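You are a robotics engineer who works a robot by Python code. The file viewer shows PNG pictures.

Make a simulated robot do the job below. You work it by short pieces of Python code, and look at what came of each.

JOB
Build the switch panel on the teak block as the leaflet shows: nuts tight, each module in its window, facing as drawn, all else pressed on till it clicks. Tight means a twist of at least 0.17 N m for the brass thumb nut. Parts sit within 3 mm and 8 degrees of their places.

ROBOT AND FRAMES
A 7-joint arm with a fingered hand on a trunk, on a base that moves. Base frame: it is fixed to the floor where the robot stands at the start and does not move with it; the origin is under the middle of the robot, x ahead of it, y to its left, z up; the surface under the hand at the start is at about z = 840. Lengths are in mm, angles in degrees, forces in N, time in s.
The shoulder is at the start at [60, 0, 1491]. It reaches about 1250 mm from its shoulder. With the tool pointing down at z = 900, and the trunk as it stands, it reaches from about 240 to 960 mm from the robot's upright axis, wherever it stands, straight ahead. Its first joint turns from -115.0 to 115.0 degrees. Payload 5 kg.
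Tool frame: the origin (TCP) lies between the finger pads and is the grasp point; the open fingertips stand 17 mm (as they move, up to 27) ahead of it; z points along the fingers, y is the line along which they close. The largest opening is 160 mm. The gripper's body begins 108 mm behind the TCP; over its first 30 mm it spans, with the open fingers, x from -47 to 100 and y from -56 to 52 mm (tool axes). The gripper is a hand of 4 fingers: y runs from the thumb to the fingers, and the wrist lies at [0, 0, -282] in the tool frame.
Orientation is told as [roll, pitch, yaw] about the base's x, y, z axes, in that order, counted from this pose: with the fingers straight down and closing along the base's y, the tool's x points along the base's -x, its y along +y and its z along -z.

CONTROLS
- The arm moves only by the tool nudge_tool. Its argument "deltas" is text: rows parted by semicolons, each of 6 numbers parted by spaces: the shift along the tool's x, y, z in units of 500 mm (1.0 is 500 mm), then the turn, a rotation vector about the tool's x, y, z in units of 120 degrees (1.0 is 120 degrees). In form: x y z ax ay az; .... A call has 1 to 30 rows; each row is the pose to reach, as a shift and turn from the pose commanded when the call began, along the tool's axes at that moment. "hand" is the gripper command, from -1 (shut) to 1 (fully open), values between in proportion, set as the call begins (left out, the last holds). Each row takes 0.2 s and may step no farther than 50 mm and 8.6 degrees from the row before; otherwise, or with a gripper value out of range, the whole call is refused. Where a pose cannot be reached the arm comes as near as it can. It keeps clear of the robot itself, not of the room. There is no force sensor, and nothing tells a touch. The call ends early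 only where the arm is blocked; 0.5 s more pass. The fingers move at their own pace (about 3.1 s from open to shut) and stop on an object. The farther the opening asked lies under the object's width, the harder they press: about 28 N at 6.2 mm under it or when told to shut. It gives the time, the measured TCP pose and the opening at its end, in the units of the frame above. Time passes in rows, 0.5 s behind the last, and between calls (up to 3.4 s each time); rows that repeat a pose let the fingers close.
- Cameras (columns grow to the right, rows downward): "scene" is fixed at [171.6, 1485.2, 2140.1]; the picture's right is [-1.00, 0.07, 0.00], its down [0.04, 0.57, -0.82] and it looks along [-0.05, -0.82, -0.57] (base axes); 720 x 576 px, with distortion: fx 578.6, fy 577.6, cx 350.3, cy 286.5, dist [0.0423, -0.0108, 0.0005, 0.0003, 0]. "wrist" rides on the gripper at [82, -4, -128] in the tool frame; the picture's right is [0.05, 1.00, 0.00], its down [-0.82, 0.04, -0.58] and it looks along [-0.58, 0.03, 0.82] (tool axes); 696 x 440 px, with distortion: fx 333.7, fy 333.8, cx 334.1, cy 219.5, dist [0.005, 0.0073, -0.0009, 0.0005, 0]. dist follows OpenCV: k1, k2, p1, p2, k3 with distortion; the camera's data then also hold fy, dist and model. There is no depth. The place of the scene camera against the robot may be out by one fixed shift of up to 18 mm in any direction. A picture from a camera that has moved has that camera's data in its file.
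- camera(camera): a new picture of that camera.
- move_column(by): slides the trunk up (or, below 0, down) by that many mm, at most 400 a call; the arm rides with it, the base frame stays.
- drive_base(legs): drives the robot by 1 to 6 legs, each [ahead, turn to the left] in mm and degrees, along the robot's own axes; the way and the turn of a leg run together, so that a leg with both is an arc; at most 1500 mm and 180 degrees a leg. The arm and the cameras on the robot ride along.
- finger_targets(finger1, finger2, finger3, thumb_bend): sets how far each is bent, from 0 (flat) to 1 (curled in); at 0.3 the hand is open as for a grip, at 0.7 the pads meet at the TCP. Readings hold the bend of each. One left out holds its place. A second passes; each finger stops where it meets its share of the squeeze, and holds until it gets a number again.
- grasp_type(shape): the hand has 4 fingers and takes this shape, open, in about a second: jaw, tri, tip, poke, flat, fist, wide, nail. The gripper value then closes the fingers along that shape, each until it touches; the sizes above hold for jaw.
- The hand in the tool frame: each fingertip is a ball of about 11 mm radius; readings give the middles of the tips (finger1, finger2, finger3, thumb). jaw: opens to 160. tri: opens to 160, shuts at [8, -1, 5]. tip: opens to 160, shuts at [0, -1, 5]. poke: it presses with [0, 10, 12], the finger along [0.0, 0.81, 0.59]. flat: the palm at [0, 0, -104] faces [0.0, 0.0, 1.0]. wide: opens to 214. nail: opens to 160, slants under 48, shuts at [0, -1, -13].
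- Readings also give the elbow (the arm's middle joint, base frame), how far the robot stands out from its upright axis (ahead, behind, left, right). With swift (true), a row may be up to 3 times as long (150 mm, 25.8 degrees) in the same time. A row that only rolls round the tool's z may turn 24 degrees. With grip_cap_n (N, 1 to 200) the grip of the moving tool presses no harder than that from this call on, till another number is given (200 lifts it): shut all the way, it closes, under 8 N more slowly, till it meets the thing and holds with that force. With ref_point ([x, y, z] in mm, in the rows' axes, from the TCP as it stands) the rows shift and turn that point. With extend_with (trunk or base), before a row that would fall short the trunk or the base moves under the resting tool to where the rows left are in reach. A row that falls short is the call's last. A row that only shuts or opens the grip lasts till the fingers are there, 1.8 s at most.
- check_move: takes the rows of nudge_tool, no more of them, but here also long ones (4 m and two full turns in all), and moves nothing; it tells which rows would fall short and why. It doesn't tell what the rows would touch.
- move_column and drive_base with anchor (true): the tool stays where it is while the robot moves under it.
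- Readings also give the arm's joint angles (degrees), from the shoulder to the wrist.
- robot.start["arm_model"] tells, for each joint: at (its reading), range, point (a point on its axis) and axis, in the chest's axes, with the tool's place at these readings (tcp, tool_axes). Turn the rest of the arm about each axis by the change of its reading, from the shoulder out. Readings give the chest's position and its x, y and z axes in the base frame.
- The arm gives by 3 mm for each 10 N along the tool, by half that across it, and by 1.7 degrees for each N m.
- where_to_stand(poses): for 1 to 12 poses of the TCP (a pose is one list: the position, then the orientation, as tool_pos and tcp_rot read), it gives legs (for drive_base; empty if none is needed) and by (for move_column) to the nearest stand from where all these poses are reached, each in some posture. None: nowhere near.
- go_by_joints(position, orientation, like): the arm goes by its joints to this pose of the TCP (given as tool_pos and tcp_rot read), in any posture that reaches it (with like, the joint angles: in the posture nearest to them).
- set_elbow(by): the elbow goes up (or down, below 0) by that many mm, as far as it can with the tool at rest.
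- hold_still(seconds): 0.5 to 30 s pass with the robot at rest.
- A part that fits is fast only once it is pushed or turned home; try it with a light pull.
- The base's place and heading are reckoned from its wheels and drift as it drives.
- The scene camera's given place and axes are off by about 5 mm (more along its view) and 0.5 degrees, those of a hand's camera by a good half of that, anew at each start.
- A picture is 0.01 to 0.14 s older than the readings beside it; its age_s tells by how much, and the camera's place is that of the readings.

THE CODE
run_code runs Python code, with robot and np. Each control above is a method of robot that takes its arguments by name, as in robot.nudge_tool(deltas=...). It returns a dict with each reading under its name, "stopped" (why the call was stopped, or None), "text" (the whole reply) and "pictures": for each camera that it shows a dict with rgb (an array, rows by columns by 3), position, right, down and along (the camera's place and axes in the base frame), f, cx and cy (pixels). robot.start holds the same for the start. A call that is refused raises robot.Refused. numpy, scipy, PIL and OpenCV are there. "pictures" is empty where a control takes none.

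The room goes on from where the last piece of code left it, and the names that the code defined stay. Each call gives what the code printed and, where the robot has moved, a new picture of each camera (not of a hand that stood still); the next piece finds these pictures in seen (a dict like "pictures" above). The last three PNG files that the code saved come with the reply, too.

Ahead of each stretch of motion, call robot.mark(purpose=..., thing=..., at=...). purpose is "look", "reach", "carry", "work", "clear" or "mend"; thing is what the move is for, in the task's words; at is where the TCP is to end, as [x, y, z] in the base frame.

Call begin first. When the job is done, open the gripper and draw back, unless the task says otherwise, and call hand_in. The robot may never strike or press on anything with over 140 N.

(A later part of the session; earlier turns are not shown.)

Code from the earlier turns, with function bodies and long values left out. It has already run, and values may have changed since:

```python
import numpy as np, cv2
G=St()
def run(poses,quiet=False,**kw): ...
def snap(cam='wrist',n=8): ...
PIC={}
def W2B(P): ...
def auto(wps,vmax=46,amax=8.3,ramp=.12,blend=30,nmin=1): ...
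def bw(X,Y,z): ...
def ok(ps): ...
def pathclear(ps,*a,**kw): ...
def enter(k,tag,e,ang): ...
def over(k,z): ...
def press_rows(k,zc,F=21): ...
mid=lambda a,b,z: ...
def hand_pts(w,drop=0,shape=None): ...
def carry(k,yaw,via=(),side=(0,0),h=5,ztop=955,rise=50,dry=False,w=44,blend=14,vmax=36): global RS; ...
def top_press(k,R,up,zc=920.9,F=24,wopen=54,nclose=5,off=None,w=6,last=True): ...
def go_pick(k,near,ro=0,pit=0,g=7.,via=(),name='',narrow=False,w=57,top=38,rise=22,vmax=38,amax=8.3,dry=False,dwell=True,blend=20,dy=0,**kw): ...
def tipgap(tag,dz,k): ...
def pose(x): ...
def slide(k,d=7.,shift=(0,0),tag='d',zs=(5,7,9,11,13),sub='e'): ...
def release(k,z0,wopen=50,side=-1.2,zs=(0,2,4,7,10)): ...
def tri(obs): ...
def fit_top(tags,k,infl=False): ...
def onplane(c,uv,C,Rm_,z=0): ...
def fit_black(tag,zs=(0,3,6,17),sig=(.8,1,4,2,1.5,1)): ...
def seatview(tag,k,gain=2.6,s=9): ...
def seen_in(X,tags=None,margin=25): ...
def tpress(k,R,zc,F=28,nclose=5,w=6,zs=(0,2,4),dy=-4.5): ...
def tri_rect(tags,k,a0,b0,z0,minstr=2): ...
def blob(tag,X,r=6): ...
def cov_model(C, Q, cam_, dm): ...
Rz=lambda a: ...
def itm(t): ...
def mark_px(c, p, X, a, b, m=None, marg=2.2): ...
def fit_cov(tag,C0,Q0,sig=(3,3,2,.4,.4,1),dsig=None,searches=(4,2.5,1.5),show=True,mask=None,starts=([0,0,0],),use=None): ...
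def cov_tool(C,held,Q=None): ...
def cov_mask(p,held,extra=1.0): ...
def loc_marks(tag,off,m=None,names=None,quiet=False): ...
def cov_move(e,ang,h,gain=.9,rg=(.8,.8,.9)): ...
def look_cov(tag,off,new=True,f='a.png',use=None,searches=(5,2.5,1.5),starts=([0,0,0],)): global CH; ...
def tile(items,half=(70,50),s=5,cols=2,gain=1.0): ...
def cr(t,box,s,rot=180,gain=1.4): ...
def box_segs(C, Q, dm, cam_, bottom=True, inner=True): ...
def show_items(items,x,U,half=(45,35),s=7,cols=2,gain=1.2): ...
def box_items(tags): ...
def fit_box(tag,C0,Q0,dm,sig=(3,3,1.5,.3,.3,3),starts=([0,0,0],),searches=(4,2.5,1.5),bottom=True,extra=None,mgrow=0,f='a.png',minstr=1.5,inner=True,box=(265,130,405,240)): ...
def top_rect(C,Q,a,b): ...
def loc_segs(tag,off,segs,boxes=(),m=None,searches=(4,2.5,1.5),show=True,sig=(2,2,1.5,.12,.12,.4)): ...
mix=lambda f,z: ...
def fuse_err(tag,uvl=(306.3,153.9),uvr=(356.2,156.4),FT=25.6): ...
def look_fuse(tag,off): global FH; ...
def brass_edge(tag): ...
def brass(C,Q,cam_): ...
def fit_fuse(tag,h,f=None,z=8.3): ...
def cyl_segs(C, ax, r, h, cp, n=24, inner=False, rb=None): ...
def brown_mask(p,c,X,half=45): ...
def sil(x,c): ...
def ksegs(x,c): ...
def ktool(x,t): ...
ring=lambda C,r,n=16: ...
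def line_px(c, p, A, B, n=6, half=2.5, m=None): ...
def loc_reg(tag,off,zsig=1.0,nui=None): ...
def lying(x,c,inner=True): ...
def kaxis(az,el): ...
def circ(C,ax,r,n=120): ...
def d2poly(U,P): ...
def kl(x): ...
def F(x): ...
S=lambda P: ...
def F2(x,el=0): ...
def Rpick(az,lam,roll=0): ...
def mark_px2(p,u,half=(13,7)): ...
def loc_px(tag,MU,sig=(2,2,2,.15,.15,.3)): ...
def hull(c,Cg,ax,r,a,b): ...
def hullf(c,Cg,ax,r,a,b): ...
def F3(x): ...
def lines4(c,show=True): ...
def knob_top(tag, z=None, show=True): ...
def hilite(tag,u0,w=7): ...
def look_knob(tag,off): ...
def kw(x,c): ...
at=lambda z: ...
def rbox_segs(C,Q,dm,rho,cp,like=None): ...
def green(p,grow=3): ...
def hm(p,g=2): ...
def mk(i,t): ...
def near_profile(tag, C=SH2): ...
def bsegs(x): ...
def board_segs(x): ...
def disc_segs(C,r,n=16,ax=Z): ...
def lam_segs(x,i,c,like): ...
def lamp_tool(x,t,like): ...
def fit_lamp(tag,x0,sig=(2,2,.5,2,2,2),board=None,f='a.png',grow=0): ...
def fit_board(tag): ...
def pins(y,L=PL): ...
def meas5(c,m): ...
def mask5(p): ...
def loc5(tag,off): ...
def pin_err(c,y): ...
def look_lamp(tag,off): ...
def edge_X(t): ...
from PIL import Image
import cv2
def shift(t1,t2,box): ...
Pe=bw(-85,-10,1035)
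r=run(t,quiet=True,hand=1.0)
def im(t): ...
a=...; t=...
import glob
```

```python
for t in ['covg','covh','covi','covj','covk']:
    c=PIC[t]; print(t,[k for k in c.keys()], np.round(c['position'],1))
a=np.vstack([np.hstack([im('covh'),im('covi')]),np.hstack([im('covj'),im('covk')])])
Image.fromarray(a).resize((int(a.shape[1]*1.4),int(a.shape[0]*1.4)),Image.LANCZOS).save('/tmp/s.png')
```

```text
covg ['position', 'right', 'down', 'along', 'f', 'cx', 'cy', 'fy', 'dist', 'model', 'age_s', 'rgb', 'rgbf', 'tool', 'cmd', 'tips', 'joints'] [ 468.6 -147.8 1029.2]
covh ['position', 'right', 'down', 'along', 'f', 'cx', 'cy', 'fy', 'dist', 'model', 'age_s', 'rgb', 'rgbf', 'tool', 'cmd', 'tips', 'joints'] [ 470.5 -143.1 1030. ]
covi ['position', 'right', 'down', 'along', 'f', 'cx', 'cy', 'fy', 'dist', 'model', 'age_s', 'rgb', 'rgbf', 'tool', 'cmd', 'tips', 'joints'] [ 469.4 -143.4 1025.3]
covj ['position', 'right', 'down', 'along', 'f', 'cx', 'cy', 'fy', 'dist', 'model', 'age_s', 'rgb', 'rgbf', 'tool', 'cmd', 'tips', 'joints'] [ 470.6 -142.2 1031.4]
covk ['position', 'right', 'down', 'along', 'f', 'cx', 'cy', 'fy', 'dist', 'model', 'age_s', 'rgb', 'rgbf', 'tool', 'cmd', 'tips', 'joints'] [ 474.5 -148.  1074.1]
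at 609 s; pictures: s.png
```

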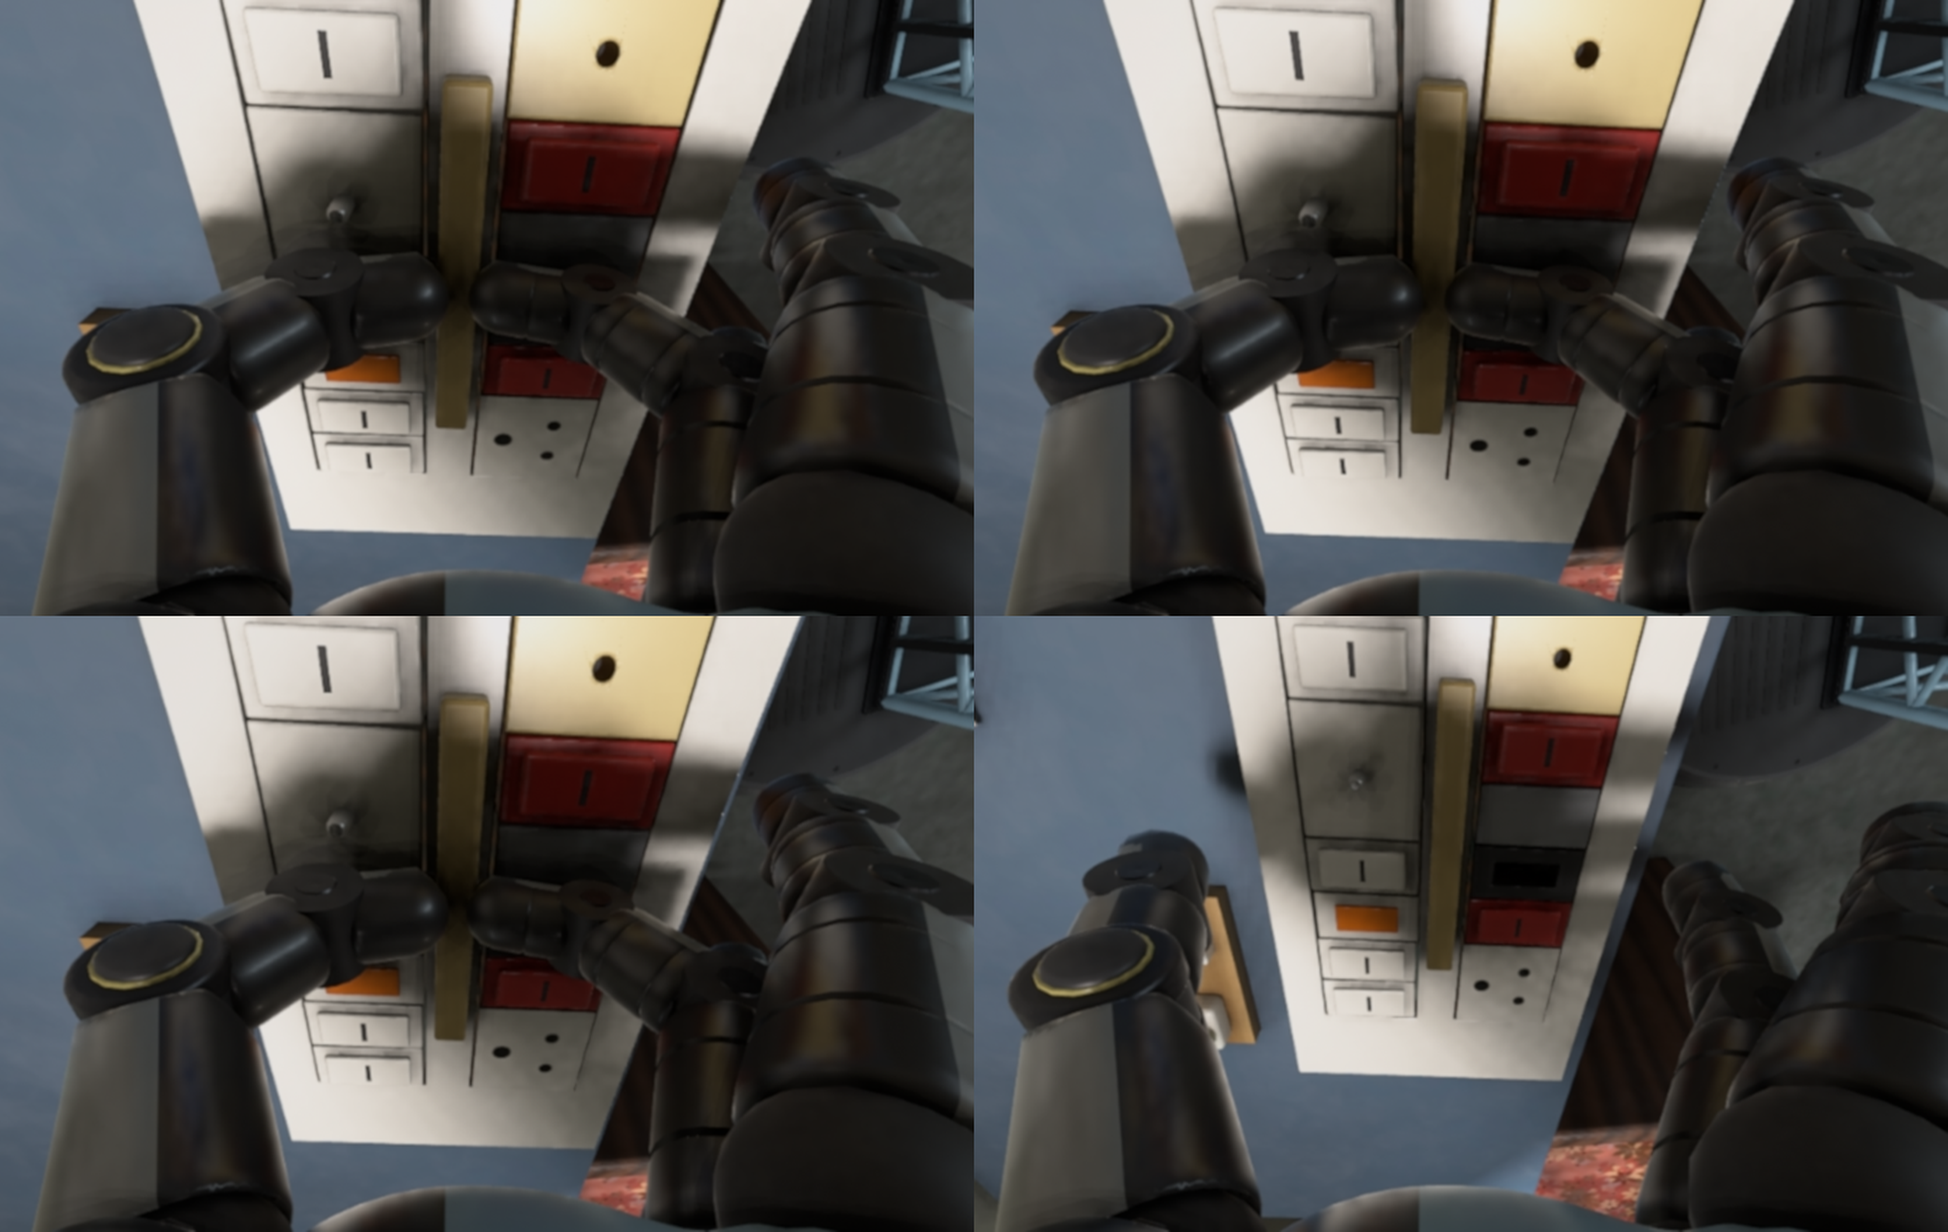

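```python
def gray(t): return PIC[t]['rgbf'].mean(2).astype(np.float32)
def norm(g): 
    g=np.log(g+8); return (g-cv2.GaussianBlur(g,(0,0),5)).astype(np.float32)
def locshift(a,b,box):
    x0,y0,x1,y1=box
    W=np.eye(2,3,dtype=np.float32); W[0,2]=x0; W[1,2]=y0
    cc,W=cv2.findTransformECC(np.ascontiguousarray(a[y0:y1,x0:x1]),b,W,cv2.MOTION_TRANSLATION,(3,200,1e-7),None,3)
    return np.array([(x0+x1)/2,(y0+y1)/2]),W[:,2]-[x0,y0],cc
mods=[(218,12,246,66),(420,24,448,52),(410,105,432,142),(250,288,270,306),(254,320,272,338),(350,305,368,322),(387,296,404,334),(380,260,400,280),(248,262,286,278)]
cov={'far corner':(196,365,225,390),'handle near':(308,45,358,72),'handle far':(306,292,340,314)}
A=norm(gray('covi'))
for t in ['covh','covj']:
    B=norm(gray(t)); src=[];dst=[]
    for bx in mods:
        try:
            p,d,cc=locshift(A,B,bx)
            if cc>0.9: src.append(p);dst.append(p+d)
        except Exception as e: pass
    H,_=cv2.findHomography(np.array(src),np.array(dst),0)
    res=cv2.perspectiveTransform(np.array(src)[None],H)[0]-np.array(dst)
    print(t,len(src),'rms',res.std().round(2))
    for k,bx in cov.items():
        p,d,cc=locshift(A,B,bx)
        q=cv2.perspectiveTransform(p[None,None],H)[0,0]
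        print('  ',k,np.round(p+d-q,2),round(cc,2))
```

```text
covh 5 rms 0.06
   far corner [-0.54  1.02] 0.99
   handle near [ 0.68 -1.37] 0.96
   handle far [0.01 0.09] 0.94
Traceback (most recent call last):
  File "code455", line 19, in <module>
    H,_=cv2.findHomography(np.array(src),np.array(dst),0)
        ~~~~~~~~~~~~~~~~~~^^^^^^^^^^^^^^^^^^^^^^^^^^^^^^^
cv2.error: OpenCV(4.12.0) /io/opencv/modules/calib3d/src/fundam.cpp:390: error: (-28:Unknown error code -28) The input arrays should have at least 4 corresponding point sets to calculate Homography in function 'findHomography'
at 609 s; pictures: none, as the robot has not moved
```

```python
mask=np.zeros(A.shape,np.uint8)
for bx in [(190,4,285,160),(375,4,480,145),(240,258,296,330),(345,255,412,334)]:
    mask[bx[1]:bx[3],bx[0]:bx[2]]=1
def nb(t,s): return cv2.GaussianBlur(norm(gray(t)),(0,0),s)
for t in ['covh','covj']:
    H=np.eye(3,dtype=np.float32)
    for s in (3,1.5,0.6):
        cc,H=cv2.findTransformECC(nb(t,s),nb('covi',s),H,cv2.MOTION_HOMOGRAPHY,(3,300,1e-7),mask,1)
    Bw=cv2.warpPerspective(norm(gray(t)),H,A.shape[::-1])
    print(t,'cc',round(cc,3))
    for k,bx in list(cov.items())+[('mod%d'%i,m) for i,m in enumerate(mods)]:
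        try:
            p,d,c_=locshift(A,Bw,bx); print('  ',k,np.round(d,2),round(c_,2))
        except Exception as e: print('  ',k,'fail')
```

```text
covh cc 0.966
   far corner [-0.74  1.07] 0.99
   handle near [ 0.6  -1.57] 0.97
   handle far [-0.04  0.2 ] 0.96
   mod0 [ 0.02 -0.1 ] 1.0
   mod1 [-0.12  0.07] 1.0
   mod2 [-0.15  0.29] 0.92
   mod3 [-0.05 -0.28] 0.99
   mod4 [-0.05  0.1 ] 0.99
   mod5 [-0.03 -0.14] 1.0
   mod6 [-0.07 -0.01] 1.0
   mod7 [0.1  0.01] 0.9
   mod8 [0.81 0.05] 0.81
covj cc 0.954
   far corner [-0.23  0.  ] 0.99
   handle near [0.17 1.  ] 0.96
   handle far [-0.05 -0.3 ] 0.95
   mod0 [-0.02 -0.13] 1.0
   mod1 [0.01 0.09] 1.0
   mod2 [0.06 0.1 ] 0.93
   mod3 [ 0.09 -0.02] 0.99
   mod4 [ 0.05 -0.12] 0.98
   mod5 [ 0.04 -0.1 ] 0.99
   mod6 [-0.1   0.05] 1.0
   mod7 [0.04 0.12] 0.97
   mod8 [1.76 0.53] 0.6
at 609 s; pictures: none, as the robot has not moved
```

Request:
hand_in()

```text
Handed in.
```

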